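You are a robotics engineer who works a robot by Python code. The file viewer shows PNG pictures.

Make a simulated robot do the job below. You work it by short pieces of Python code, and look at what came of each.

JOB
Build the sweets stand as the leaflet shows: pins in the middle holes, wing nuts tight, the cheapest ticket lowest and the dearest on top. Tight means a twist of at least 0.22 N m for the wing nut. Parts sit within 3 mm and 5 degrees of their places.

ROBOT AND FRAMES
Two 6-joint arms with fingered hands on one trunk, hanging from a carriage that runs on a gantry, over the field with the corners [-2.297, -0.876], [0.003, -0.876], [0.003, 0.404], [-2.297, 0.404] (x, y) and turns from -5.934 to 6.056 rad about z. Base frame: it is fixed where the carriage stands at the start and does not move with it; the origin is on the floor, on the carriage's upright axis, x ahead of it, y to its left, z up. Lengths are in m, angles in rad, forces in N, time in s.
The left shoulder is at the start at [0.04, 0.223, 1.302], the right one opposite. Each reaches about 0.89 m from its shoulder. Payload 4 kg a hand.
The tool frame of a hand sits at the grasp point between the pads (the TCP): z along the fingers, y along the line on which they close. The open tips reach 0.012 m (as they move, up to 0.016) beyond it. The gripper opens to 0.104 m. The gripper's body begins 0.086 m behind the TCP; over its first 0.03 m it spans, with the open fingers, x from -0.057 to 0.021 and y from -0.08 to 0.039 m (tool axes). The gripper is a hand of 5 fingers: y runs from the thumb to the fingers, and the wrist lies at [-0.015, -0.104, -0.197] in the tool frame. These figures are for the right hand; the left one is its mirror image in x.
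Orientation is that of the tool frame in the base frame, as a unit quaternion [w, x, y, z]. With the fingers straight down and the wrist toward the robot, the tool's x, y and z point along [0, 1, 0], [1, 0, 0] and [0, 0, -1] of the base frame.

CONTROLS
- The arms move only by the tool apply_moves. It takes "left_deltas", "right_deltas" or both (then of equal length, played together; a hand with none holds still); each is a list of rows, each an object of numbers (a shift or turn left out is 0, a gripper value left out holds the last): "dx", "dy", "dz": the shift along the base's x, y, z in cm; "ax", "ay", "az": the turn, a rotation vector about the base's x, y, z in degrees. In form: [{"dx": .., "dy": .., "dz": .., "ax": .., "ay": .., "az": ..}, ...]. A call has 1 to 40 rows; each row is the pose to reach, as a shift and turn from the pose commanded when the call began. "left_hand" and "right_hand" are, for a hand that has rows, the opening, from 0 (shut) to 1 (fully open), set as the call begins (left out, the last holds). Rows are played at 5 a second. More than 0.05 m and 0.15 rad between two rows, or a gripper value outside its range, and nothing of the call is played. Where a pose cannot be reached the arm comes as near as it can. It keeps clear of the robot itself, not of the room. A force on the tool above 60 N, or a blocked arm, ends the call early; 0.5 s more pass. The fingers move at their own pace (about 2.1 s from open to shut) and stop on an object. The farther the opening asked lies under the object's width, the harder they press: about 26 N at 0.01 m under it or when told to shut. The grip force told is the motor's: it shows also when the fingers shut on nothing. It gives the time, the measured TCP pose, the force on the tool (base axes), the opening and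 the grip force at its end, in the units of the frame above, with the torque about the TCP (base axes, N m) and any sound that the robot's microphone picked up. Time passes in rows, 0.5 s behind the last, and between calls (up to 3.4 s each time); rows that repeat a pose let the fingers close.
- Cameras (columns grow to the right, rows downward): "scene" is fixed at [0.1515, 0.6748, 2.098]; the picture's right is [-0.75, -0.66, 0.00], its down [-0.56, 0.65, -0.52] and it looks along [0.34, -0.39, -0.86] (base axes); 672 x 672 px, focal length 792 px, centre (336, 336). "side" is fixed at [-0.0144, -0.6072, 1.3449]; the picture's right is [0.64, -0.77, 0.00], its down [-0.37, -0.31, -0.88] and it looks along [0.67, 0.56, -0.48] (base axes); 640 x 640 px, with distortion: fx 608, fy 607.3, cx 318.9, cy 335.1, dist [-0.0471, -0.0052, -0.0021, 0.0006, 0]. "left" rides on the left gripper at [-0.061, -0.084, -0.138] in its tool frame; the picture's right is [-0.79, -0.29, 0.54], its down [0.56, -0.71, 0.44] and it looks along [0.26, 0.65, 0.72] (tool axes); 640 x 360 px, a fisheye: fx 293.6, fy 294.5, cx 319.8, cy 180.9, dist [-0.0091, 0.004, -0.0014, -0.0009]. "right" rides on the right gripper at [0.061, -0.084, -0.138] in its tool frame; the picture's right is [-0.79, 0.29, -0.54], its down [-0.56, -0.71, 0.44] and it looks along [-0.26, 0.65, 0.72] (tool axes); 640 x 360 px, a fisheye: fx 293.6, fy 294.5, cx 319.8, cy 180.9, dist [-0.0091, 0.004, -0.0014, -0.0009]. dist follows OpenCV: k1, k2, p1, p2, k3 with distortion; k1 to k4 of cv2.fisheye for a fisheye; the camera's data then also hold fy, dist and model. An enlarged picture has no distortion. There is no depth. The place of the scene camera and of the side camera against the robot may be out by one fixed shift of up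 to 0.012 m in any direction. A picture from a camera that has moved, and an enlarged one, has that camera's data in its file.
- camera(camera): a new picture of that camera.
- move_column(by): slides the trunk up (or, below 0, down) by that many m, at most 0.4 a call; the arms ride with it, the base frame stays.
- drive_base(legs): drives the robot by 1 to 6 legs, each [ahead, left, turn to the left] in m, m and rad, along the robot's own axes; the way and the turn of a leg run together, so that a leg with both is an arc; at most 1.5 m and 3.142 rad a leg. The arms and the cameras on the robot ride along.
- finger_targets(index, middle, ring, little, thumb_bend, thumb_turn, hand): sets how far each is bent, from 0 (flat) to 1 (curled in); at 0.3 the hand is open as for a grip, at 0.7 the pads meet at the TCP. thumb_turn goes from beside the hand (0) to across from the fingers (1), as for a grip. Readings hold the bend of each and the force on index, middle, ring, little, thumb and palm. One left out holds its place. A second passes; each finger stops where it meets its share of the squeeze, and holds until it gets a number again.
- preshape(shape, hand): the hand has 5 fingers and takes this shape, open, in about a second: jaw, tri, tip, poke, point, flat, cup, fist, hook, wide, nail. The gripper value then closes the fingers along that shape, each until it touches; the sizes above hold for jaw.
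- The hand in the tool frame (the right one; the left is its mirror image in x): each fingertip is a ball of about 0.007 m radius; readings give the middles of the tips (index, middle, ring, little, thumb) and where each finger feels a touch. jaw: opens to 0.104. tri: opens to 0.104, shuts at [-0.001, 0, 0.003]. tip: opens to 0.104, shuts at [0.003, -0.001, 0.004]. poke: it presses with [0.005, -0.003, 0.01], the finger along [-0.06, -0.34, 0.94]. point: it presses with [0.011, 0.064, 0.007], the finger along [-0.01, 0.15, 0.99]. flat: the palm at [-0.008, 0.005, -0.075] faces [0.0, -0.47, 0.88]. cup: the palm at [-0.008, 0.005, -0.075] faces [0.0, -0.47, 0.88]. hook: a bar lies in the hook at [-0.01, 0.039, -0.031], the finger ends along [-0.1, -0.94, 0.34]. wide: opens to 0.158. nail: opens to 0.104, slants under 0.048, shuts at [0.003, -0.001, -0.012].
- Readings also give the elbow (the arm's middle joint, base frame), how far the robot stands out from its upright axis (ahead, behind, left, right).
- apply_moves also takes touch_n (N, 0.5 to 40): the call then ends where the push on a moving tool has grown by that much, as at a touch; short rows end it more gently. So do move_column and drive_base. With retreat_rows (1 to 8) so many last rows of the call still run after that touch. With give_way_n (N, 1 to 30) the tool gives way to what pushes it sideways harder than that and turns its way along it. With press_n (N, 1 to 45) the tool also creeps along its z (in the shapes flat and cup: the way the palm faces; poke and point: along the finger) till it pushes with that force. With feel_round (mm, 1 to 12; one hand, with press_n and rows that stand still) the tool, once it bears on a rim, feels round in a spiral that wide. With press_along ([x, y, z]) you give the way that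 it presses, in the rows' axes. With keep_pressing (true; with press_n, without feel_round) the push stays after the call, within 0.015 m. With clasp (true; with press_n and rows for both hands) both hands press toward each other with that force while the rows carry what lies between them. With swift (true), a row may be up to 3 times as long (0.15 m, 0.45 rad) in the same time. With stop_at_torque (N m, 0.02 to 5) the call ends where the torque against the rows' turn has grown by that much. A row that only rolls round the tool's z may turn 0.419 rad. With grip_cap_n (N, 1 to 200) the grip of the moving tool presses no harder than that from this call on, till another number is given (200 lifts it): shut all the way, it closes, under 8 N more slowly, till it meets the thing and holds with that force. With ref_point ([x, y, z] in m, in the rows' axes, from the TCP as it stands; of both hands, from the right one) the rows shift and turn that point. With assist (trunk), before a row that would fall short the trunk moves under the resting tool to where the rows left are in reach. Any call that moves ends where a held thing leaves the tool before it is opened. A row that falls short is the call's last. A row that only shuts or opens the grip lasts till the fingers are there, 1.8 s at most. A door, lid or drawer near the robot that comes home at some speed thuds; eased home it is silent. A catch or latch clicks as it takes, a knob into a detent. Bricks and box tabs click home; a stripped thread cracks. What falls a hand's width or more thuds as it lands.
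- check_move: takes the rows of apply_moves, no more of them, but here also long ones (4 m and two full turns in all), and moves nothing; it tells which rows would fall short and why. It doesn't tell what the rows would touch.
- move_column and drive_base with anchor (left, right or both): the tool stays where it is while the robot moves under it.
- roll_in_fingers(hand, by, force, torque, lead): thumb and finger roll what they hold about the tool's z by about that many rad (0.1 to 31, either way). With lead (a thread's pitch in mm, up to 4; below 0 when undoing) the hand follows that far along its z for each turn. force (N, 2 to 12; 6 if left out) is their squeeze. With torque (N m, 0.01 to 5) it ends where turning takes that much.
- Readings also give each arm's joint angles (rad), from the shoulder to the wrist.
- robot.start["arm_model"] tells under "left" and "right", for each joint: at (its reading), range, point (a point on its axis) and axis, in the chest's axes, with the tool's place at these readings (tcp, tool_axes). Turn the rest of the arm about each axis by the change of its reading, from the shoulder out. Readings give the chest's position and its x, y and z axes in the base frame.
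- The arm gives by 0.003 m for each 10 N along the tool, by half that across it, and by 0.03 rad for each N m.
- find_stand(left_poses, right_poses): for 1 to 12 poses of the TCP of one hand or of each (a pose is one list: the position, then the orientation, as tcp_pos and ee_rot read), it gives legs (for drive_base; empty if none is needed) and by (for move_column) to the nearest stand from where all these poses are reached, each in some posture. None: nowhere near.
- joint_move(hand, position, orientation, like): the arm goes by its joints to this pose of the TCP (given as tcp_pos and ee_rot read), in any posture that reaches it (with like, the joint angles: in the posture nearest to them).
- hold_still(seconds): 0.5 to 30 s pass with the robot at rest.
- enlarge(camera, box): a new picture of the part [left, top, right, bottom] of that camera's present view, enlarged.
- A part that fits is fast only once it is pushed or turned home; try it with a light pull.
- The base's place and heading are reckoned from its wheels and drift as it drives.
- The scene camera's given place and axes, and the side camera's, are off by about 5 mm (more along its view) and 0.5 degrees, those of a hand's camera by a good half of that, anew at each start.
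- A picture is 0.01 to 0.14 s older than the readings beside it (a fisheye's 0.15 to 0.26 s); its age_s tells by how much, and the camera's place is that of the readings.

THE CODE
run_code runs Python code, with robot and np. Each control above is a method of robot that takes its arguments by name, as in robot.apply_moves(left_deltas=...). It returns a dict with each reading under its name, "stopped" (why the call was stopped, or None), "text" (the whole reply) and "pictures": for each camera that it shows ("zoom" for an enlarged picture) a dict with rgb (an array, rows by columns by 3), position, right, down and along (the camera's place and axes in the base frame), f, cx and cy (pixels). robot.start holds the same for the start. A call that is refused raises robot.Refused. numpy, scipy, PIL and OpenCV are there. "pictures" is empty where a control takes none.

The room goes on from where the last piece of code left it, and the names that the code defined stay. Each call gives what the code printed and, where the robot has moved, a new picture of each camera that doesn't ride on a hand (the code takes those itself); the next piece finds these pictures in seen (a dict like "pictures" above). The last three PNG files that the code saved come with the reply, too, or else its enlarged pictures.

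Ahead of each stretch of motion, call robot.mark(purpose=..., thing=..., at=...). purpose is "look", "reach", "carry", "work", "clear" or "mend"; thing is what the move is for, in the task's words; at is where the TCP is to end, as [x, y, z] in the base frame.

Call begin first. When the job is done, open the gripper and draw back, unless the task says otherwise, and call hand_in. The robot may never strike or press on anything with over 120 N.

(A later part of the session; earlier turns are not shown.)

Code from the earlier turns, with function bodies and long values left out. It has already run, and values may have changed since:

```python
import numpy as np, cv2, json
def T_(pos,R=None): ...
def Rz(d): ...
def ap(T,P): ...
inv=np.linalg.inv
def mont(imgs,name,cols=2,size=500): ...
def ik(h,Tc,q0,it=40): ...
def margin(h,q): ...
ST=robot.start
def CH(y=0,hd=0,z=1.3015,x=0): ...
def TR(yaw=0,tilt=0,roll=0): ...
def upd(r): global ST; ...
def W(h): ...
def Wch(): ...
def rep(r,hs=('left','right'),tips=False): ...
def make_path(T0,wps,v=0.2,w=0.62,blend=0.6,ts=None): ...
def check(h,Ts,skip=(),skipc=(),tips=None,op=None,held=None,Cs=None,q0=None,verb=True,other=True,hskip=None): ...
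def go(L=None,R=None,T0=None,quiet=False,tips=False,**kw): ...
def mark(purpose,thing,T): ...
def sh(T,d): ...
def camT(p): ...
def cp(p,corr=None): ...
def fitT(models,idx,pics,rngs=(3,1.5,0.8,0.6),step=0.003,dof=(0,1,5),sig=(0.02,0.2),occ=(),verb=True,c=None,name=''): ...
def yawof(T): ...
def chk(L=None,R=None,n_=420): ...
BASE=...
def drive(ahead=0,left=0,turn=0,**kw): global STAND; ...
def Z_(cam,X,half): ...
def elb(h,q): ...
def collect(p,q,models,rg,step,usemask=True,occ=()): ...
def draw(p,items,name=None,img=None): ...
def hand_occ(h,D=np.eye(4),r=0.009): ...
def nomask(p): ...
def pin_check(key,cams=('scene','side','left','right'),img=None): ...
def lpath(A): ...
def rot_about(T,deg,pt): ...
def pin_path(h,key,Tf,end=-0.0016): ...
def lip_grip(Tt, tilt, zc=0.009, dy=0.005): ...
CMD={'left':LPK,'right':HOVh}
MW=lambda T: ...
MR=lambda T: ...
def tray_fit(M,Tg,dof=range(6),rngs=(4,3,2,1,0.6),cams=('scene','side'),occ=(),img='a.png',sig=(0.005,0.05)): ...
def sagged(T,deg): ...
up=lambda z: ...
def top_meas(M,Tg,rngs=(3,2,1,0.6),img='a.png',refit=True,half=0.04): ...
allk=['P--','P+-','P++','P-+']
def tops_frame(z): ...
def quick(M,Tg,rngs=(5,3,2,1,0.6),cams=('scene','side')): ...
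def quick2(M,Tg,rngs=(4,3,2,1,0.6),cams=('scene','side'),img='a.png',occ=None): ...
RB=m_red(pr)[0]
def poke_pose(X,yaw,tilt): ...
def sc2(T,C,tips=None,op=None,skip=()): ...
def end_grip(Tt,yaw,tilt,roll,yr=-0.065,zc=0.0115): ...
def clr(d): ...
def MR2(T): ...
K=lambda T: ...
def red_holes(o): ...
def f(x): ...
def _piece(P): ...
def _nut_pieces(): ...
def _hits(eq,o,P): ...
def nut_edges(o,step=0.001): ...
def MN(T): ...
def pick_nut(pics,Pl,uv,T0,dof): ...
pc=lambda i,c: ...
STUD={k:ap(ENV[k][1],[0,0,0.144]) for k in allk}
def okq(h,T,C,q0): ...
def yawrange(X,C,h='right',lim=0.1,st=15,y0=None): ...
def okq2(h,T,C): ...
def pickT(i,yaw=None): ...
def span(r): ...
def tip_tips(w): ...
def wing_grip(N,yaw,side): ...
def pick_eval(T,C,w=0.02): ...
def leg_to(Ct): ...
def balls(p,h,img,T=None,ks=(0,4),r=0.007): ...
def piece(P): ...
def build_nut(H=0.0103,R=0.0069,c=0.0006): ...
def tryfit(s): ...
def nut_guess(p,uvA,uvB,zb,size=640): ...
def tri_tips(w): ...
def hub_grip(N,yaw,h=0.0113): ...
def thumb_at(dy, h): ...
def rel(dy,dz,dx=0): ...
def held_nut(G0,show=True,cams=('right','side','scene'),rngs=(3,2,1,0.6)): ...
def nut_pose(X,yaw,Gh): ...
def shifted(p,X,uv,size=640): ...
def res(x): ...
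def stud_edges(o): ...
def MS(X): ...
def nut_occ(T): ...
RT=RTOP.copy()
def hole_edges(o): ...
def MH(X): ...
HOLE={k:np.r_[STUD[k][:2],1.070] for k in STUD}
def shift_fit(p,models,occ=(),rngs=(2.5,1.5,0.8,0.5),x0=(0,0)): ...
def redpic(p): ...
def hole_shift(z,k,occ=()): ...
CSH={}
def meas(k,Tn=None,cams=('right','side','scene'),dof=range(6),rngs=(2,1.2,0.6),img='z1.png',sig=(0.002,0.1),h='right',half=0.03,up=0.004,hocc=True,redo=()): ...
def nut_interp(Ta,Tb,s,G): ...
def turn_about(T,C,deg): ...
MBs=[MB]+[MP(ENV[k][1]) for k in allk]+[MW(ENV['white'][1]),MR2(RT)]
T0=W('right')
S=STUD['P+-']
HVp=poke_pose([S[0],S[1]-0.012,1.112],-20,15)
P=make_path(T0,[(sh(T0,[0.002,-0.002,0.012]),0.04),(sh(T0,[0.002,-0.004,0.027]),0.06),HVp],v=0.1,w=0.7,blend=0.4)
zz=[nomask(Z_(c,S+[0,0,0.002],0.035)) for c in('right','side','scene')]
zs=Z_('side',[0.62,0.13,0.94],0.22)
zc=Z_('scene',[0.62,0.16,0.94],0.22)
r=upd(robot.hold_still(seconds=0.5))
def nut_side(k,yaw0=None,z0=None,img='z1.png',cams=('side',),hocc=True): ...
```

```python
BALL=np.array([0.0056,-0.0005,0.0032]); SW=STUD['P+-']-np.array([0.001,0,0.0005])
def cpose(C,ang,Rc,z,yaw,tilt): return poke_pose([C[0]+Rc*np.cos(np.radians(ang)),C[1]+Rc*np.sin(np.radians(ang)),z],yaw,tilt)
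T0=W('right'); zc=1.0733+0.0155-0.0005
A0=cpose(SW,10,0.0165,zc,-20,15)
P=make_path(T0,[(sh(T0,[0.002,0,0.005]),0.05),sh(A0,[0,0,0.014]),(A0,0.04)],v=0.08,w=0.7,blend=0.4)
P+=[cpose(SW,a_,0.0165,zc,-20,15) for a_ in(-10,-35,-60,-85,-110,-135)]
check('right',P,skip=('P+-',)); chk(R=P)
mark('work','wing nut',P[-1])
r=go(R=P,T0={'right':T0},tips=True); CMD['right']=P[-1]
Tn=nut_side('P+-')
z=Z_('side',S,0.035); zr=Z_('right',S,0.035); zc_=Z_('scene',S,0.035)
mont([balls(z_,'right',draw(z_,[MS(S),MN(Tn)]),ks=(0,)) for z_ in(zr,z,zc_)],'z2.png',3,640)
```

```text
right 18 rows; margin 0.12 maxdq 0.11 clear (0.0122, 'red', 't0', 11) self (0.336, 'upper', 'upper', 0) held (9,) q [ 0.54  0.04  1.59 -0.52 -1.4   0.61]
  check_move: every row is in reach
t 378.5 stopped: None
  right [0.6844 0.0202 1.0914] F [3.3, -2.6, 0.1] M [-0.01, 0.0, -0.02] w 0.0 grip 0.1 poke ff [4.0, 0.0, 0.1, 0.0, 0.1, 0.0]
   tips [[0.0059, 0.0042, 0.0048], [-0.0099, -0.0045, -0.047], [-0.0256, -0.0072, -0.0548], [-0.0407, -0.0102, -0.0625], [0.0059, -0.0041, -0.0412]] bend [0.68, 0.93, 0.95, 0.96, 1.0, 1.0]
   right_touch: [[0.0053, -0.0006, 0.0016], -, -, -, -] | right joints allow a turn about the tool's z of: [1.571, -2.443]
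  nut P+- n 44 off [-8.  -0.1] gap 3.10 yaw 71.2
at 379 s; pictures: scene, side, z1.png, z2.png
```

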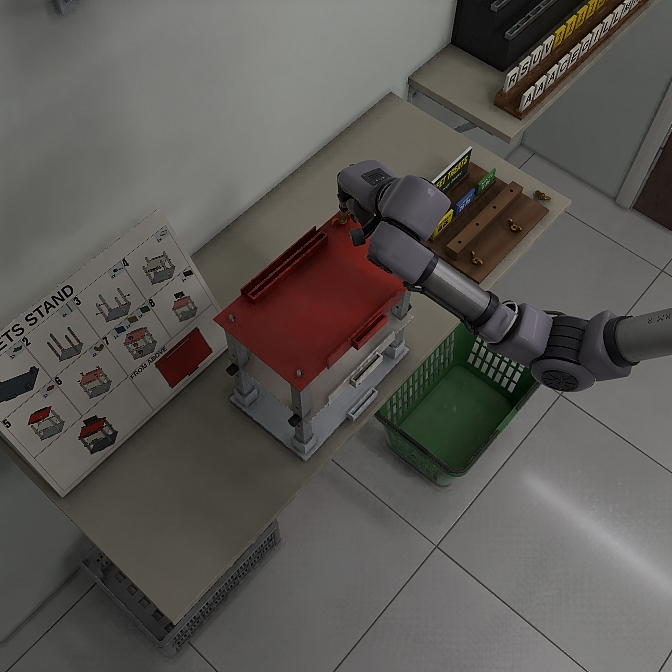

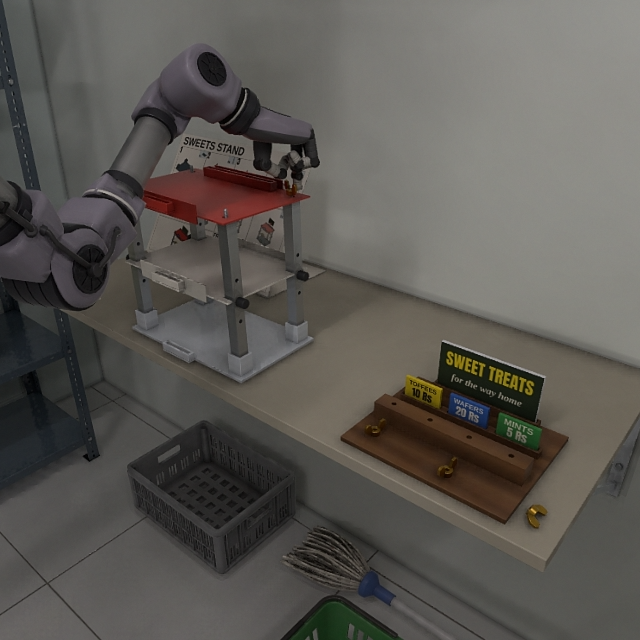

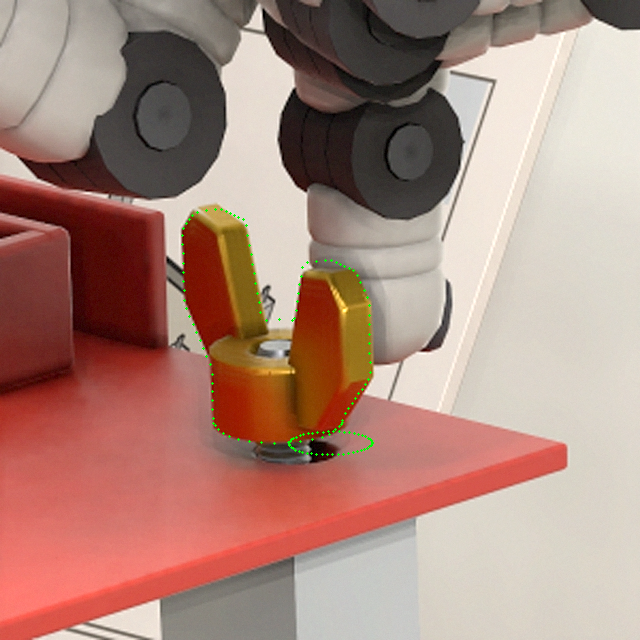

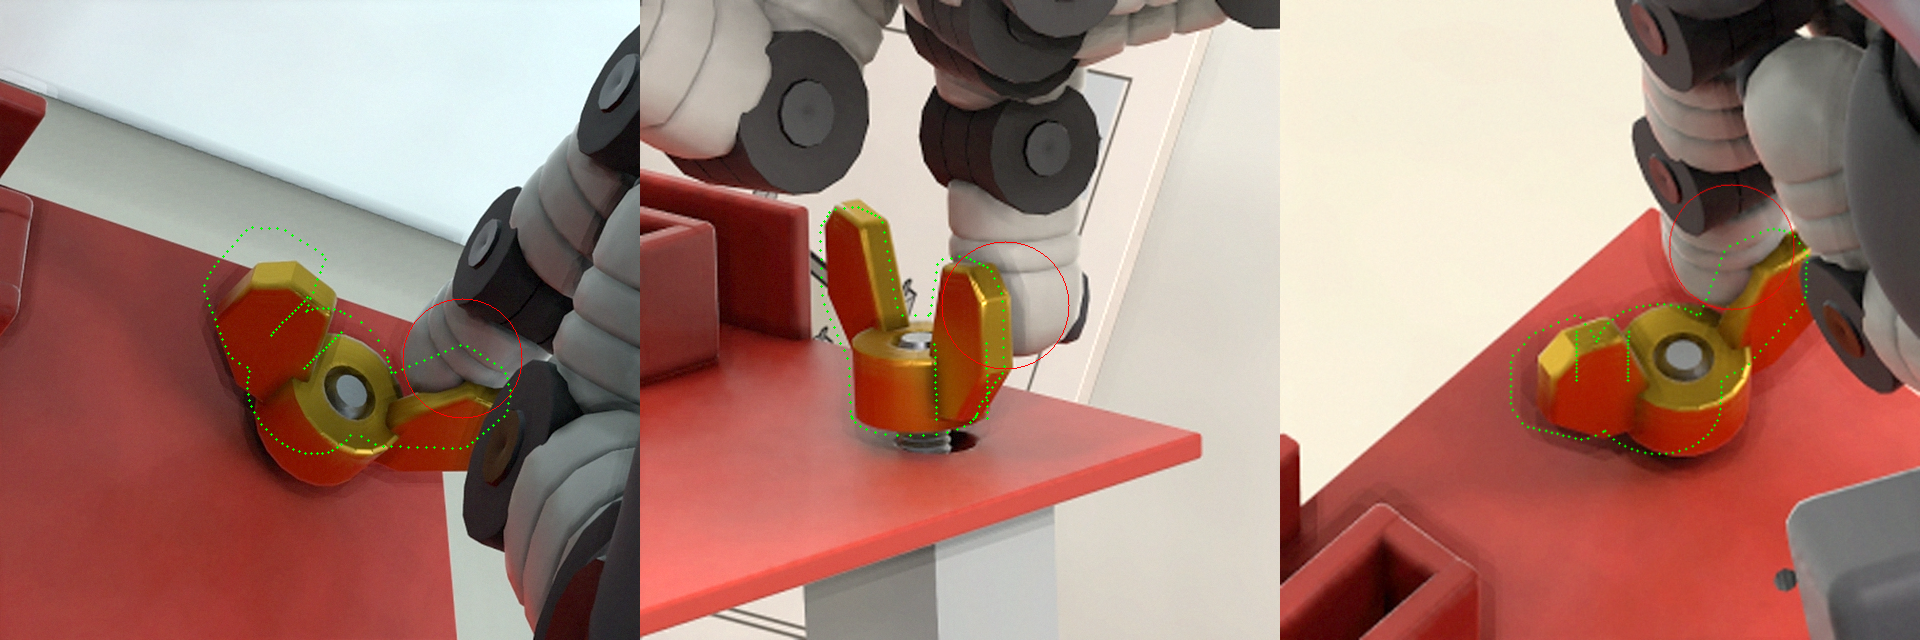

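```python
T0=CMD['right']
P=[cpose(SW,a_,rc,zc+dz,-20,15) for a_,rc,dz in((-100,0.016,0),(-65,0.016,0),(-40,0.0165,0.002),(-28,0.016,0.010),(-25,0.012,0.020),(-25,0.007,0.026))]
mark('clear','wing nut',P[-1])
r=go(R=P,T0=CMD); CMD['right']=P[-1]
def rng2(X,C,tilt=0,h='right',lim=0.08,st=5):
    y0=round(yawof(C)/st)*st-10; m,q0=okq2(h,T_(X,TR(y0,tilt)),C)
    if m<lim: return (0,0)
    out=[]
    for sg in(-1,1):
        q=q0; y=y0
        while abs(y-y0)<200:
            q1,ok=ik(h,inv(C)@T_(X,TR(y+sg*st,tilt)),q,30)
            if not ok or min(margin(h,q1),(elb(h,q1)-0.165)*10)<lim or q1[2]<0.3 or np.abs(q1-q).max()>0.35: break
            q=q1; y+=sg*st
        out.append(y)
    return tuple(out)
for k in('P+-','P--'):
    X=STUD[k]+[0,0,0.01]
    for x,y,hd in((-0.04,0.14,22),(0.0,0.14,22),(0.0,0.22,10),(-0.1,0.14,22)):
        print(k,(x,y,hd),[(cz,rng2(X,CH(y,hd,cz,x))) for cz in(1.37,1.43,1.49,1.55)])
```

```text
t 380.1 stopped: None
  right [0.7026 0.0315 1.1166] F [-0.2, 0.2, 0.6] M [-0.01, 0.03, -0.02] w 0.0 grip 0.0 poke ff [0.0, 0.0, 0.0, 0.1, 0.0, 0.1]
   right joints allow a turn about the tool's z of: [1.745, -2.793]
P+- (-0.04, 0.14, 22) [(1.37, (-90, 100)), (1.43, (-85, 95)), (1.49, (-75, 85)), (1.55, (-65, 75))]
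P+- (0.0, 0.14, 22) [(1.37, (-70, 95)), (1.43, (-90, 120)), (1.49, (-100, 110)), (1.55, (-85, 95))]
P+- (0.0, 0.22, 10) [(1.37, (-100, 100)), (1.43, (-95, 90)), (1.49, (-85, 85)), (1.55, (-70, 70))]
P+- (-0.1, 0.14, 22) [(1.37, (-60, 70)), (1.43, (-55, 65)), (1.49, (-45, 55)), (1.55, (-25, 40))]
P-- (-0.04, 0.14, 22) [(1.37, (-50, 95)), (1.43, (-65, 100)), (1.49, (-80, 110)), (1.55, (-95, 120))]
P-- (0.0, 0.14, 22) [(1.37, (-45, 100)), (1.43, (-65, 105)), (1.49, (-75, 110)), (1.55, (-90, 120))]
P-- (0.0, 0.22, 10) [(1.37, (-65, 75)), (1.43, (-35, 85)), (1.49, (-30, 95)), (1.55, (-35, 110))]
P-- (-0.1, 0.14, 22) [(1.37, (-60, 90)), (1.43, (-75, 100)), (1.49, (-90, 115)), (1.55, (-110, 125))]
at 380 s; pictures: scene, side
```

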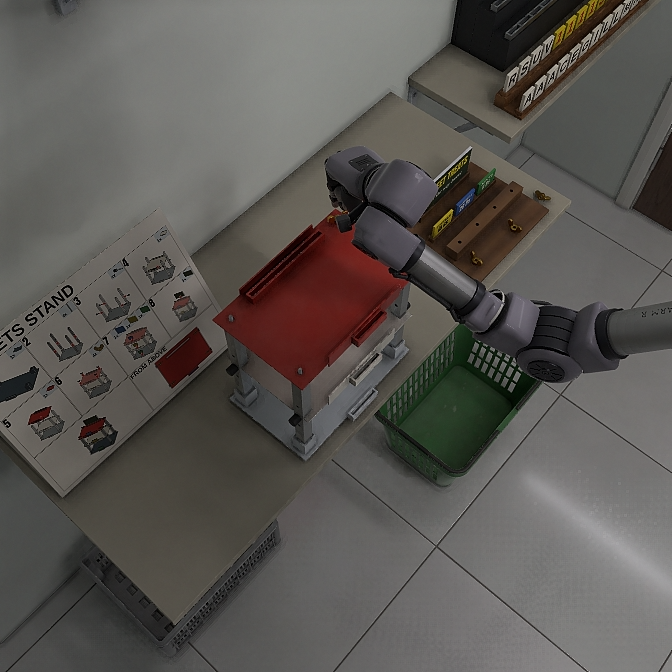

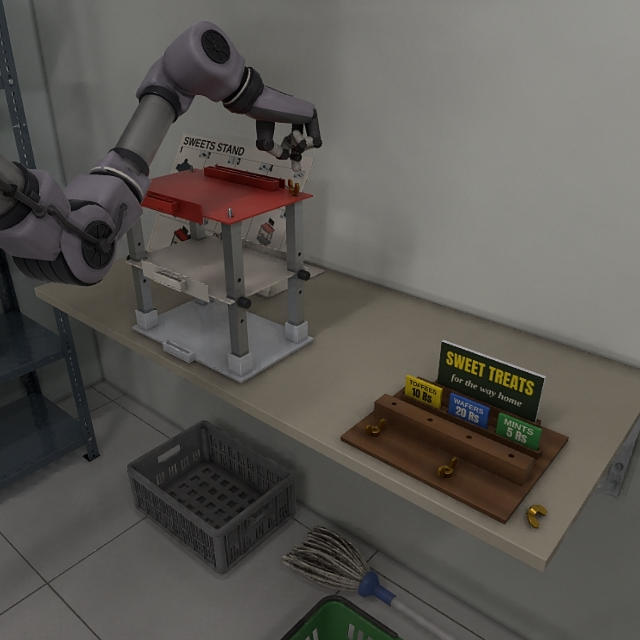

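```python
import itertools,time
t0=time.time()
def best_stand(k,xs,ys,hds,zs_,n=8):
    X=STUD[k]+[0,0,0.01]; out=[]
    for x,y,hd,cz in itertools.product(xs,ys,hds,zs_):
        a_,b_=rng2(X,CH(y,hd,cz,x),st=10); out.append((b_-a_,a_,b_,x,y,hd,cz))
    out.sort(reverse=True); print(k,out[:n]); return out
o1=best_stand('P+-',(0.0,),(0.08,0.12,0.16),(18,26,34),(1.44,1.48,1.52)); print(time.time()-t0)
```

```text
P+- [(240, -110, 130, 0.0, 0.08, 34, 1.52), (230, -100, 130, 0.0, 0.12, 34, 1.52), (220, -90, 130, 0.0, 0.16, 34, 1.52), (220, -100, 120, 0.0, 0.16, 26, 1.48), (220, -100, 120, 0.0, 0.12, 26, 1.48), (210, -90, 120, 0.0, 0.08, 26, 1.48), (210, -100, 110, 0.0, 0.16, 26, 1.52), (210, -100, 110, 0.0, 0.16, 18, 1.44)]
1.2019562721252441
at 380 s; pictures: none, as the robot has not moved
```

```python
for x,y,hd in((0,0.11,30),(0,0.08,34),(0,0.08,28),(0,0.05,34),(0,0.14,27)):
    print((x,y,hd),'P+-',[(cz,rng2(STUD['P+-']+[0,0,0.01],CH(y,hd,cz,x))) for cz in(1.47,1.5,1.53)],'P--',[(cz,rng2(STUD['P--']+[0,0,0.01],CH(y,hd,cz,x))) for cz in(1.53,1.58,1.62)])
    for cz in(1.15,1.25,1.35):
        C=CH(y,hd,cz,x); print('     ',cz,[round(okq2('right',T_(X,TR(yw)),C)[0],2) for X,yw in(([0.5626,-0.2332,0.817],73),([0.553,-0.354,0.817],80),([0.56,-0.455,0.811],93))])
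print(ST['robot x, y, heading'],ST['chest position'],Wch()[:3,3])
```

```text
(0, 0.11, 30) P+- [(1.47, (-85, 120)), (1.5, (-110, 125)), (1.53, (-105, 120))] P-- [(1.53, (-75, 125)), (1.58, (-85, 135)), (1.62, (-100, 140))]
      1.15 [-1, -1, -1]
      1.25 [-1, np.float64(0.14), -1]
      1.35 [np.float64(0.81), np.float64(0.36), -1]
(0, 0.08, 34) P+- [(1.47, (-75, 120)), (1.5, (-90, 135)), (1.53, (-105, 125))] P-- [(1.53, (-70, 130)), (1.58, (-80, 135)), (1.62, (-95, 145))]
      1.15 [-1, -1, np.float64(0.1)]
      1.25 [-1, -1, -1]
      1.35 [np.float64(0.62), np.float64(0.56), -1]
(0, 0.08, 28) P+- [(1.47, (-105, 125)), (1.5, (-100, 120)), (1.53, (-90, 115))] P-- [(1.53, (-15, 120)), (1.58, (-25, 130)), (1.62, (-30, 140))]
      1.15 [-1, -1, np.float64(0.34)]
      1.25 [np.float64(0.29), np.float64(0.25), -1]
      1.35 [np.float64(0.9), np.float64(0.58), -1]
(0, 0.05, 34) P+- [(1.47, (-80, 125)), (1.5, (-105, 130)), (1.53, (-100, 125))] P-- [(1.53, (-70, 130)), (1.58, (-80, 135)), (1.62, (-95, 145))]
      1.15 [-1, -1, -1]
      1.25 [-1, -1, np.float64(0.27)]
      1.35 [np.float64(0.65), np.float64(0.62), -1]
(0, 0.14, 27) P+- [(1.47, (-90, 125)), (1.5, (-110, 120)), (1.53, (-100, 110))] P-- [(1.53, (-75, 125)), (1.58, (-90, 130)), (1.62, (-105, 140))]
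      1.15 [-1, -1, -1]
      1.25 [np.float64(0.25), np.float64(0.61), -1]
      1.35 [np.float64(0.88), -1, -1]
[-0.0419, 0.1346, 0.387] [-0.0428, 0.1361, 1.3684] [-0.0401  0.1402  1.3673]
at 380 s; pictures: none, as the robot has not moved
```

```python
CB2=CH(0.12,29,1.50,0.002)
S=STUD['P+-']
mark('reach','wing nut',T_(S+[0,0,0.01]))
r=upd(robot.move_column(by=0.133,anchor='right')); rep(r,['right'])
lg=leg_to(CB2); print(lg); drive(*lg,anchor='right')
r=upd(robot.preshape(shape='tip',hand='right')); rep(r,['right'],True)
print(Wch())
Tn=nut_side('P+-',cams=('side','scene'))
```

```text
t 382.6 stopped: None
  right [0.7014 0.0295 1.1164] F [-0.5, 0.9, 0.4] M [0.01, -0.02, -0.02] w 0.0 grip 0.1 poke ff [0.0, 0.0, 0.0, 0.0, 0.0, 0.0]
(0.030030146630992623, -0.03723725916653505, 6.975356027373351)
t 384.1 stopped: None
  left [0.1988 0.5714 1.0774] F [-0.4, 0.6, 0.8] M [-0.02, 0.02, 0.02] w 0.0306 grip 0.0 tri ff [0.0, 0.0, 0.0, 0.1, 0.0, 0.0]
  right [0.7012 0.0281 1.1166] F [0.8, 0.2, -0.9] M [-0.02, 0.01, 0.03] w 0.0 grip 0.0 poke ff [0.0, 0.1, 0.1, 0.1, 0.0, 0.0]
  odo [0.0004, 0.1178, 0.51] chest [0.001, 0.1145, 1.4987] yaw 29.16
t 385.1 stopped: None
  right [0.7007 0.0283 1.1164] F [-0.1, 0.4, 0.5] M [-0.01, -0.01, 0.02] w 0.0955 grip 0.1 tip ff [0.1, 0.0, 0.1, 0.0, 0.0, 0.0]
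   tips [[0.0105, 0.052, 0.0045], [-0.0099, -0.0045, -0.047], [-0.0256, -0.0072, -0.0548], [-0.0407, -0.0102, -0.0625], [0.0001, -0.0572, 0.0015]] bend [0.34, 0.93, 0.95, 0.96, 0.36, 0.98]
[[ 0.8753 -0.4835 -0.0006  0.0031]
 [ 0.4835  0.8753 -0.0013  0.1185]
 [ 0.0011  0.0009  1.      1.4976]
 [ 0.      0.      0.      1.    ]]
  nut P+- n 53 off [0.2 0.6] gap 3.29 yaw 68.3
at 385 s; pictures: scene, side, z1.png
```

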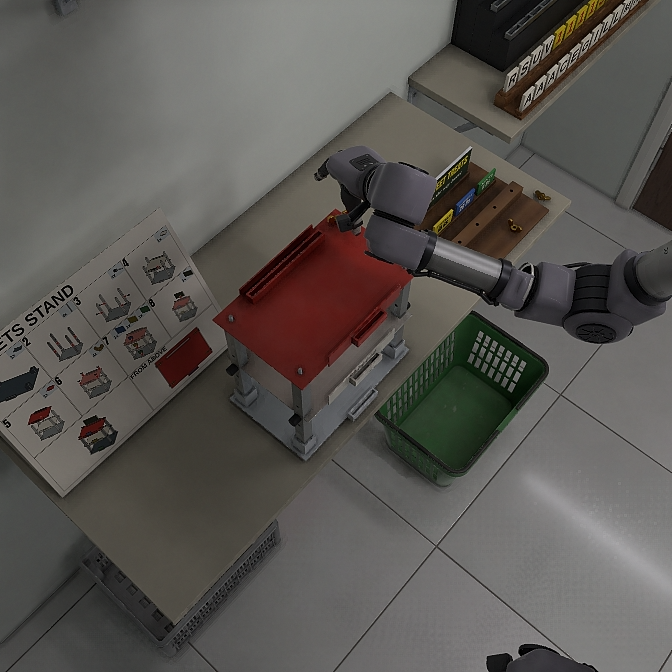

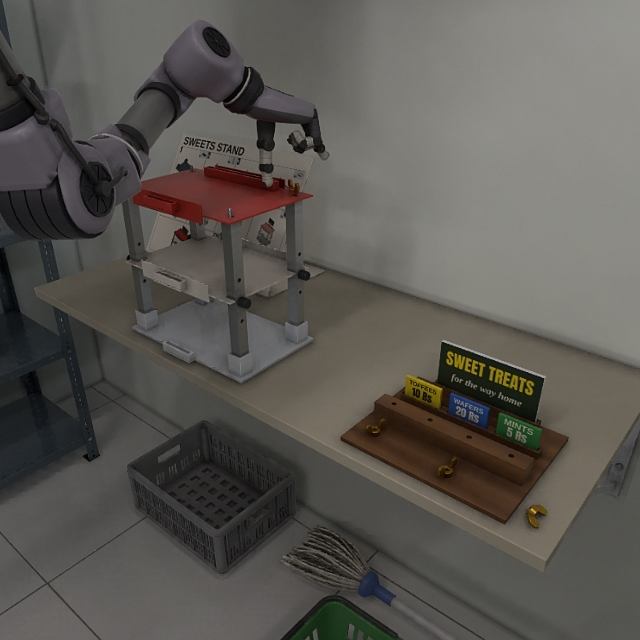

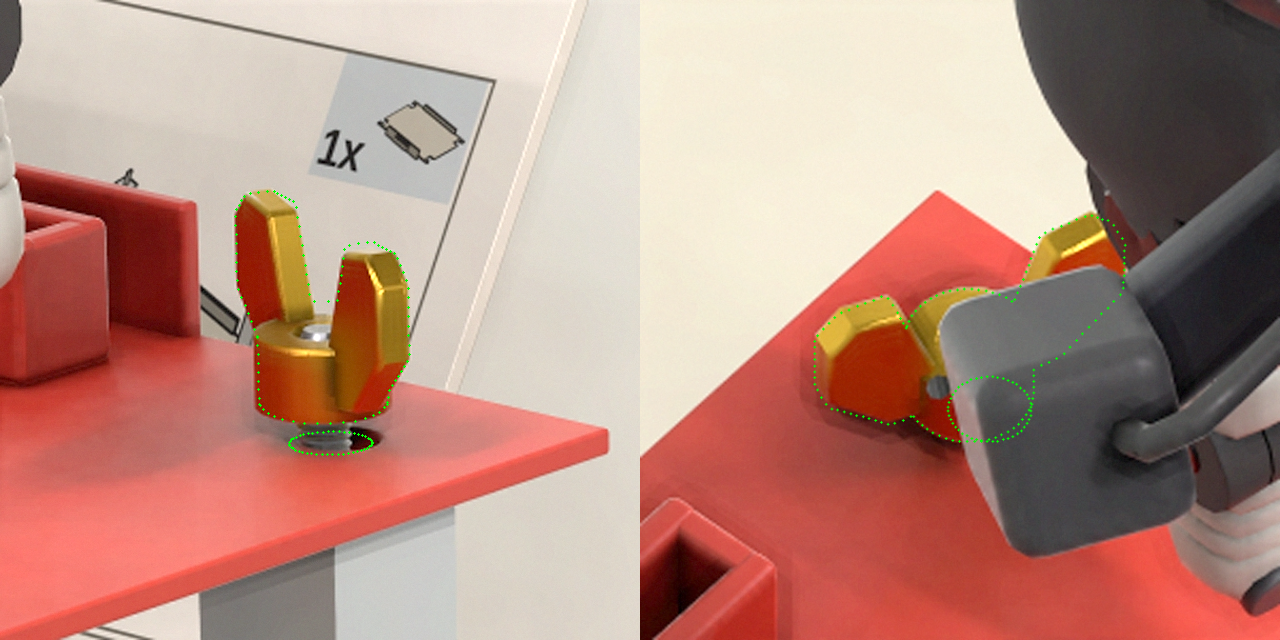

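```python
FC=np.array([0.0034,0.0,0.0033])
def fork(C,yaw,zb): R=TR(yaw); return T_(np.array([C[0],C[1],zb])-R@FC,R)
SW=STUD['P+-']-np.array([0.001,0,0.0005]); zb=1.0733+0.0145-0.0005
T0=W('right'); A0=fork(SW,108,zb+0.018)
P=make_path(T0,[fork(SW,20,zb+0.028),fork(SW,70,zb+0.024),A0],v=0.1,w=0.72,blend=0.4)
q=check('right',P,skip=('P+-',),tips=tip_tips(0.016)); chk(R=P)
check('right',[fork(SW,y,zb) for y in np.arange(108,-96,-10)],q0=q,skip=('P+-',),tips=tip_tips(0.016))
mark('reach','wing nut',fork(SW,108,zb))
r=go(R=P,T0={'right':T0},right_hand=0.145,tips=True); CMD['right']=P[-1]
zz=[nomask(Z_(c,S+[0,0,0.01],0.04)) for c in('right','side','scene')]
Nw=fitT([MN(Tn)],[0],[zz[0]],rngs=(4,3,2,1,0.6),step=0.001,dof=(0,1,2,5),sig=(0.002,0.1),occ=hand_occ('right')); print(Nw[:3,3]-Tn[:3,3],yawof(Nw)); print((inv(W('right'))@Nw)[:3,3])
mont([balls(z,'right',draw(z,[MN(Nw if i==0 else Tn)])) for i,z in enumerate(zz)],'z1.png',3,640)
```

```text
right 18 rows; margin 0.21 maxdq 0.16 clear (0.0248, 'red', 't0', 16) self (0.336, 'upper', 'upper', 0) held (9,) q [ 0.77  0.46  1.    1.   -1.8  -1.47]
  check_move: every row is in reach
  right 21 rows; margin 0.11 maxdq 0.21 clear (0.0097, 'red', 't0', 0) self (0.336, 'upper', 'upper', 0) held (9,) q [ 0.77  0.06  0.84 -0.55 -1.9   1.96]
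t 389.8 stopped: None
  right [0.7013 0.0385 1.1089] F [0.8, -0.1, -0.1] M [-0.01, 0.01, 0.0] w 0.0168 grip 0.1 tip ff [0.0, 0.0, 0.0, 0.0, 0.0, 0.0]
   tips [[0.0073, 0.0138, 0.0042], [-0.0099, -0.0045, -0.047], [-0.0256, -0.0072, -0.0548], [-0.0407, -0.0102, -0.0625], [0.0002, -0.0164, 0.0031]] bend [0.64, 0.93, 0.95, 0.96, 0.63, 1.0]
   right joints allow a turn about the tool's z of: [4.014, -0.349]
  fit  d mm [-1.13 -4.24  5.28] deg [ 0.    0.   -0.99] n [75] med 0.10 in 0.91
[-0.0011 -0.0042  0.0053] 67.32406655420286
[ 0.0051 -0.0033  0.0304]
at 390 s; pictures: scene, side, z1.png
```

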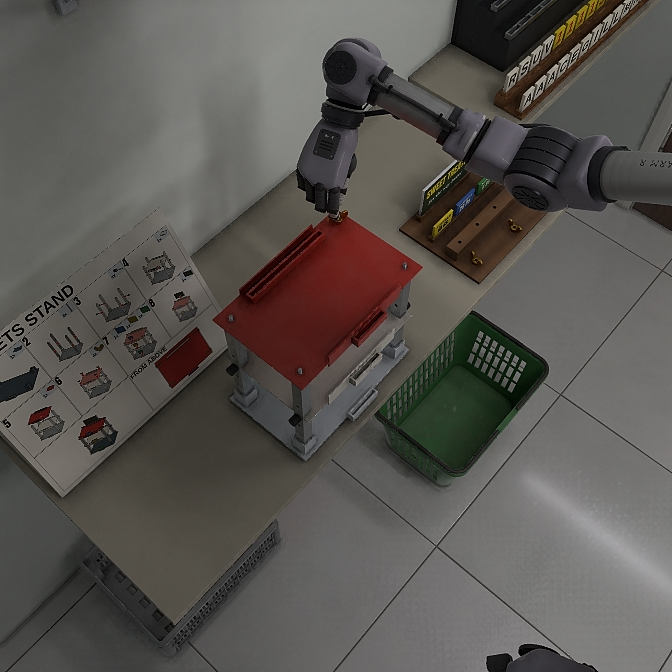

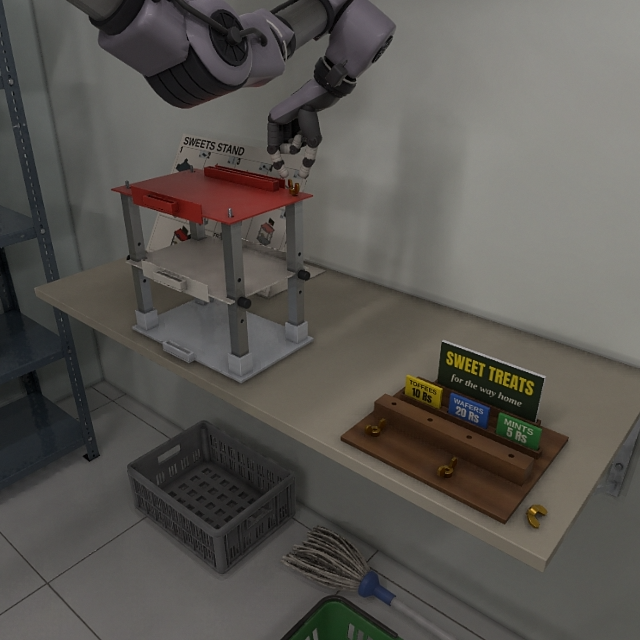

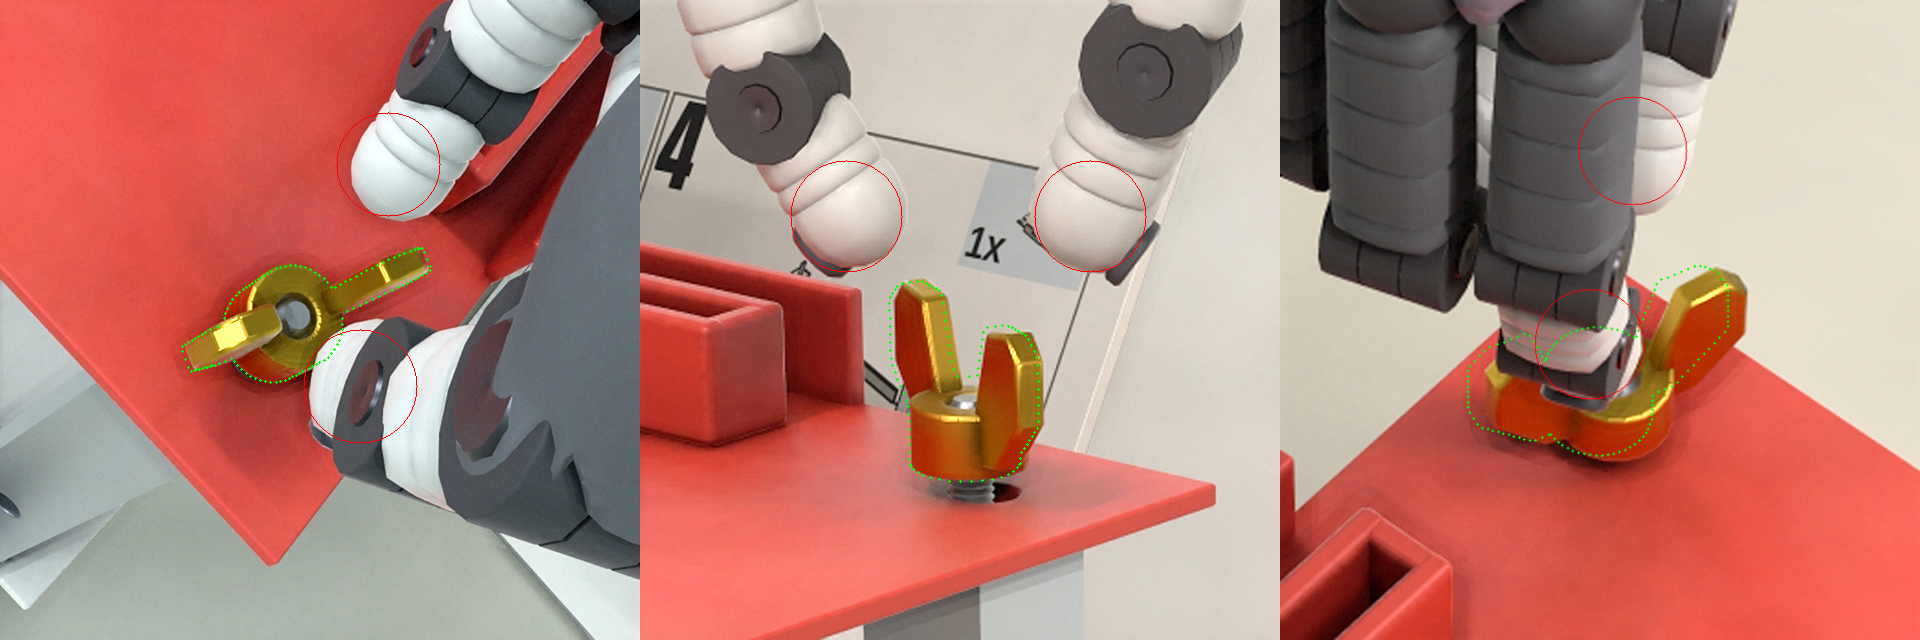

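```python
FC=np.array([0.0036,-0.0008,0.0035])
def sweep(y0,y1,step):
    n=int(np.ceil(abs(y1-y0)/step))+1; w=np.ones(n); w[0]=w[-1]=0.5; return y0+(y1-y0)*np.cumsum(w)/w.sum()
P=[fork(SW,108,zb+0.011),fork(SW,107,zb+0.003),fork(SW,103,zb)]+[fork(SW,y,zb-0.0005*(103-y)/190) for y in sweep(103,-90,14)]
mark('work','wing nut',P[-1])
try:
    r=go(R=P,T0=CMD,stop_at_torque=0.15,tips=True); CMD['right']=P[-1]
except robot.Refused as e: print('refused',e)
print(yawof(W('right'))-90)
Tn=nut_side('P+-')
```

```text
t 394.6 stopped: None
  right [0.6955 0.0341 1.0915] F [-1.2, -1.5, 0.3] M [0.01, -0.01, 0.02] w 0.0165 grip 0.2 tip ff [0.8, 0.0, 0.0, 0.1, 1.9, 0.0]
   tips [[0.0067, 0.0127, 0.0033], [-0.0099, -0.0045, -0.047], [-0.0256, -0.0072, -0.0548], [-0.0407, -0.0102, -0.0625], [-0.0004, -0.015, 0.0031]] bend [0.65, 0.93, 0.95, 0.96, 0.64, 1.0]
   right_touch: [[0.001, 0.0115, 0.0034], -, -, -, [0.0074, -0.0128, 0.0026]] | right joints allow a turn about the tool's z of: [0.524, -3.84]
-90.10113193449261
  nut P+- n 34 off [ 0.9 -0.6] gap 3.26 yaw 68.8
at 395 s; pictures: scene, side, z1.png
```

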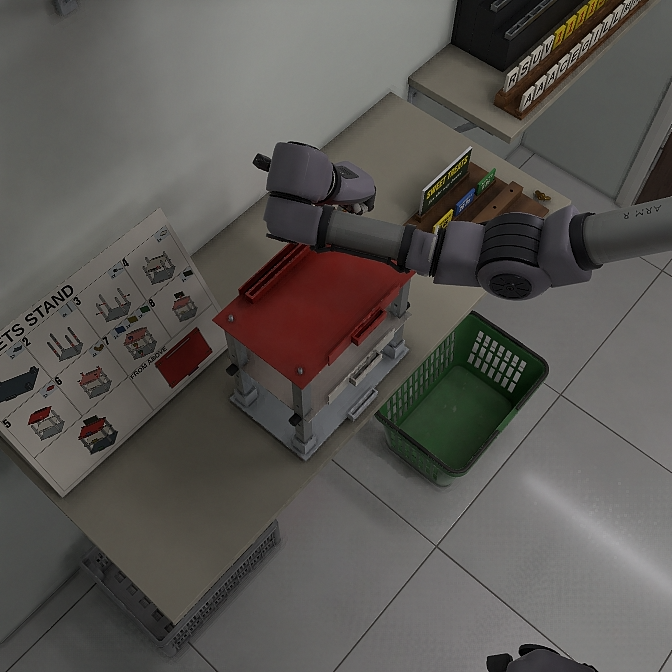

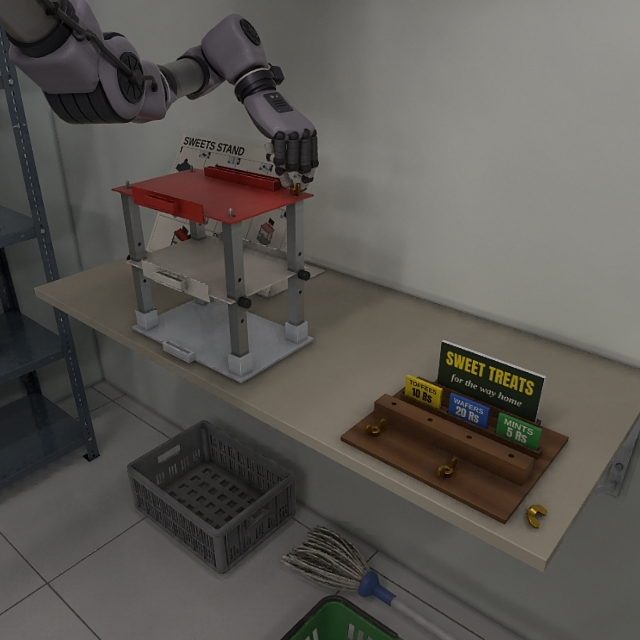

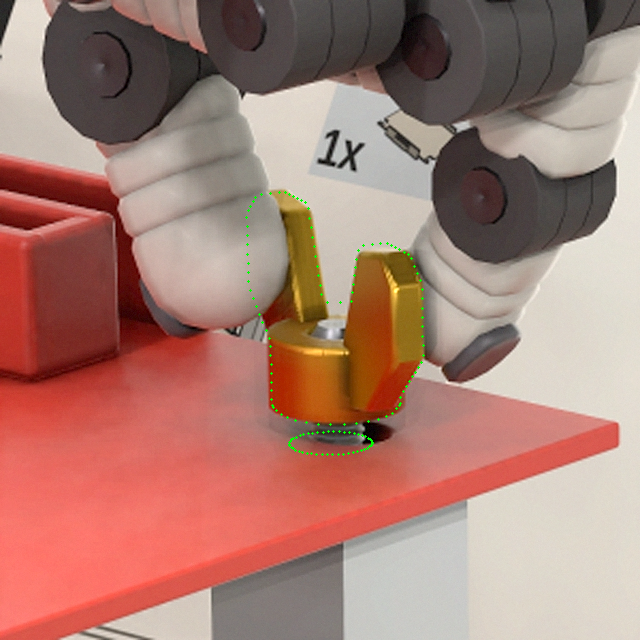

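```python
def hyaw(T): return (yawof(T)-90+180)%360-180
def ret(SW,y0,y1,zb0,zb1,step=18,lift=0.018):
    ys=sweep(y0,y1,step); return [fork(SW,y,zb0+(zb1+lift-zb0)*np.sin(np.pi/2*np.clip((y-y0)/85,0,1))) for y in ys]
def stroke(SW,y0,y1,zb,step=14,drop=0.0005):
    return [fork(SW,y0,zb+0.010),fork(SW,y0-1,zb+0.002),fork(SW,y0-6,zb)]+[fork(SW,y,zb-drop*(y0-6-y)/190) for y in sweep(y0-6,y1,step)]
def cycle(k,SW,zb,y0=108,y1=-90,step=14,tq=0.11,look=True):
    P=ret(SW,hyaw(CMD['right']),y0,zb,zb); mark('work','wing nut',P[-1]); go(R=P,T0=CMD,quiet=True); CMD['right']=P[-1]
    T=nut_side(k,yaw0=y1-21.5,z0=zb-0.014) if look else None
    P=stroke(SW,y0,y1,zb,step); mark('work','wing nut',P[-1]); r=go(R=P,T0=CMD,stop_at_torque=tq); CMD['right']=P[-1] if r['stopped'] is None else W('right')
    print('  yaw %.1f'%hyaw(W('right'))); return r,T
zb-=0.0005
for i in range(3):
    r,T=cycle('P+-',SW,zb); zb-=0.0005
    if r['stopped']: break
Tn=nut_side('P+-',img='z2.png')
```

```text
Traceback (most recent call last):
  File "code240", line 14, in <module>
    r,T=cycle('P+-',SW,zb); zb-=0.0005
        ~~~~~^^^^^^^^^^^^^
  File "code240", line 8, in cycle
    P=ret(SW,hyaw(CMD['right']),y0,zb,zb); mark('work','wing nut',P[-1]); go(R=P,T0=CMD,quiet=True); CMD['right']=P[-1]
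                                                                          ~~^^^^^^^^^^^^^^^^^^^^^^^
  File "code27", line 60, in go
    r=upd(robot.apply_moves(**kw))
          ~~~~~~~~~~~~~~~~~^^^^^^
Refused: row 1 steps farther than a row can; nothing moved
at 395 s; pictures: scene, side
```

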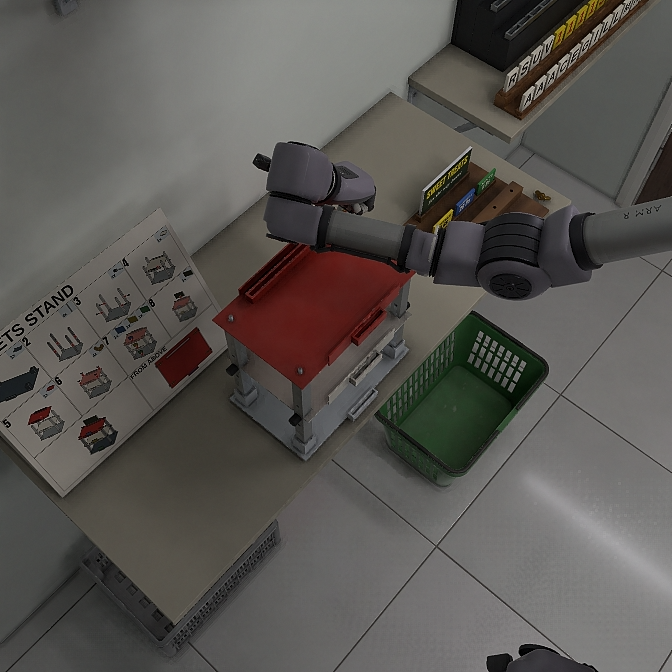

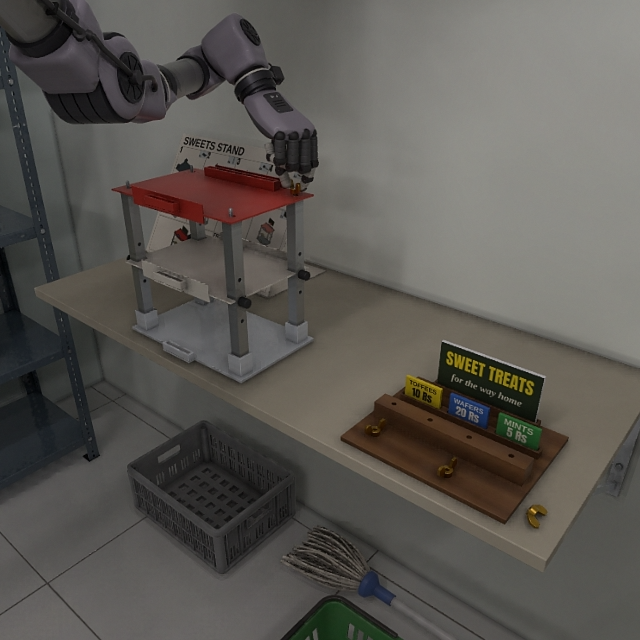

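```python
def ret(SW,y0,y1,zb0,zb1,step=19,lift=0.018):
    P=[fork(SW,y0+d,zb0+(zb1+lift-zb0)*s) for d,s in((7,0.2),(15.3,0.65),(23.6,1.0))]; y=y0+23.6
    n=max(1,int(np.ceil((y1-y)/step+0.5))); w=np.ones(n); w[-1]=0.5
    return P+[fork(SW,v,zb1+lift) for v in y+(y1-y)*np.cumsum(w)/w.sum()]
for i in range(3):
    r,T=cycle('P+-',SW,zb); zb-=0.0005
    if r['stopped']: break
Tn=nut_side('P+-',img='z2.png')
```

```text
nut P+- n 56 off [-0.2  0. ] gap 2.76 yaw 68.9
t 401.8 stopped: None
  right [0.6963 0.0373 1.0911] F [-0.5, -0.6, -0.4] M [-0.01, -0.02, 0.04] w 0.0168 grip 0.0 tip ff [1.2, 0.0, 0.0, 0.0, 1.4, 0.1]
   right_touch: [[0.0013, 0.0117, 0.0044], -, -, -, [0.0075, -0.0122, 0.0027]] | right joints allow a turn about the tool's z of: [0.524, -3.84]
  yaw -90.1
  nut P+- n 57 off [-0.3  0.1] gap 2.37 yaw 69.8
t 409.0 stopped: None
  right [0.6956 0.0354 1.0903] F [-0.4, -1.3, 1.4] M [0.04, 0.02, 0.0] w 0.0147 grip 0.6 tip ff [1.3, 0.0, 0.1, 0.0, 2.5, 0.0]
   right_touch: [[0.0015, 0.0101, 0.0031], -, -, -, [0.0038, -0.0142, 0.005]] | right joints allow a turn about the tool's z of: [0.524, -3.84]
  yaw -90.2
  nut P+- n 55 off [-0.6  0.5] gap 1.93 yaw 73.4
t 416.4 stopped: None
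  right [0.6955 0.0359 1.0885] F [-0.4, 0.4, 0.2] M [0.02, -0.03, 0.04] w 0.0158 grip 0.1 tip ff [1.3, 0.0, 0.1, 0.0, 1.7, 0.0]
   right_touch: [[0.001, 0.0128, 0.004], -, -, -, [0.0069, -0.0132, 0.0027]] | right joints allow a turn about the tool's z of: [0.524, -3.84]
  yaw -89.9
  nut P+- n 35 off [ 0.4 -0.8] gap 2.32 yaw 71.0
at 416 s; pictures: scene, side, z1.png, z2.png
```

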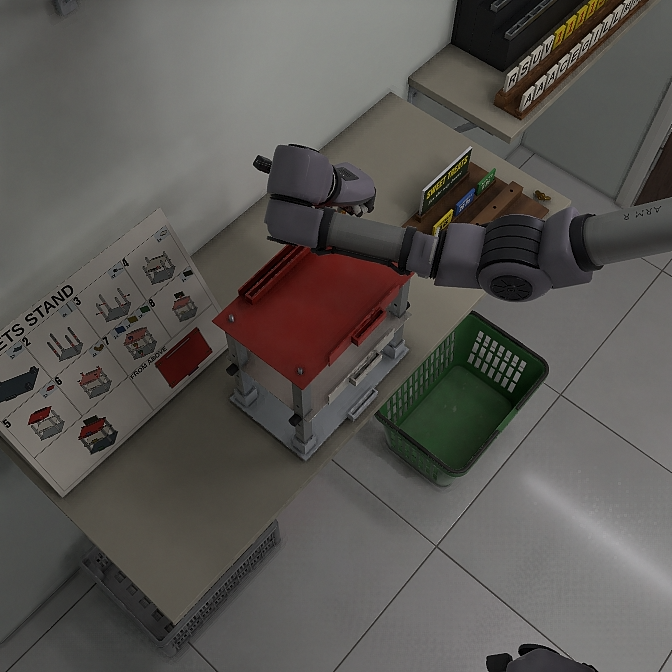

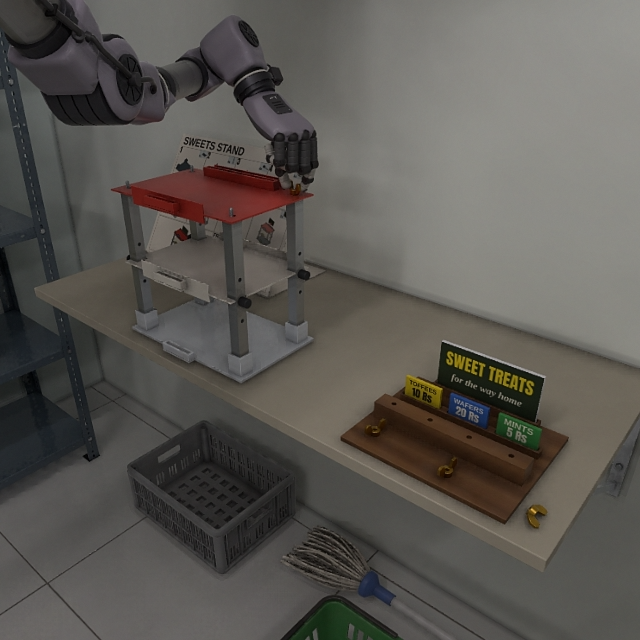

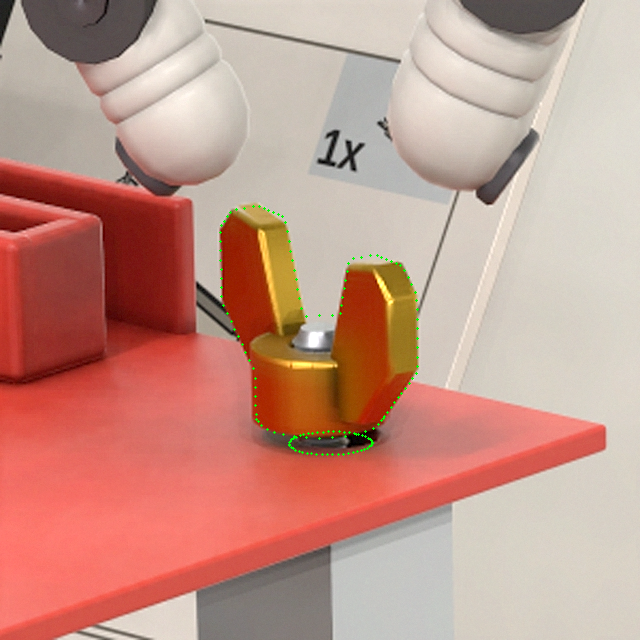

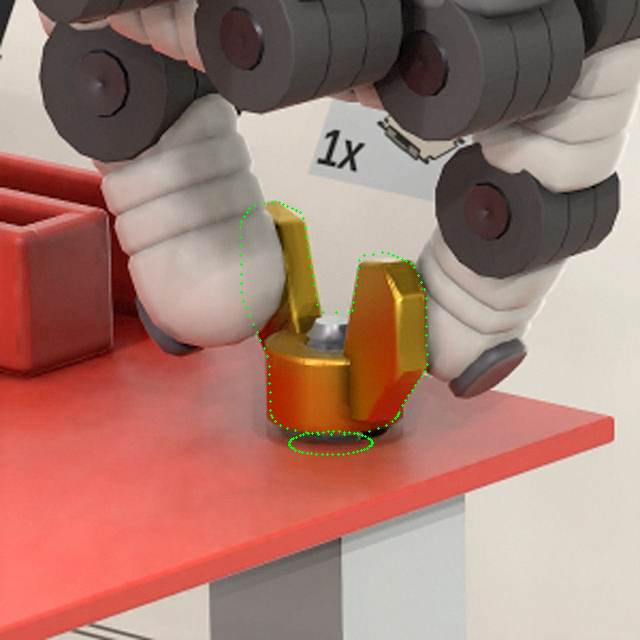

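```python
def top_pose(T0=None,img=None,dof=(0,1,2,5),cams=('scene','side')):
    T0=RT if T0 is None else T0; pics=[]
    for c in cams:
        for k in allk:
            z=Z_(c,ap(T0,[0.08 if k[1]=='+' else -0.08,0.115 if k[2]=='+' else -0.115,0]),0.05)
            if z is not None: pics.append(z)
    T=fitT([(RB,T0)],[0],pics,rngs=(5,3,2,1,0.6),step=0.002,dof=dof,sig=(0.004,0.03),name='top')
    print('  top',T[:3,3],'yaw %.2f'%yawof(T),'off base',np.round((T[:2,3]-BASE[:2,3])*1000,1))
    if img: mont([draw(z,[(RB,T)]) for z in pics],img,4,450)
    return T
Tt=top_pose(img='z1.png')
print('stud moved',np.round((ap(Tt,[0.07,-0.125,0])-ap(RT,[0.07,-0.125,0]))*1000,1))
```

```text
fit top d mm [3.59 0.38 0.37] deg [0.   0.   1.06] n [47, 0, 40, 103, 86, 127, 117, 151] med 0.11 in 0.90
  top [0.6293 0.1605 1.0703] yaw 1.79 off base [ 3.1 -0.6]
stud moved [5.9 1.7 0.4]
at 416 s; pictures: z1.png
```

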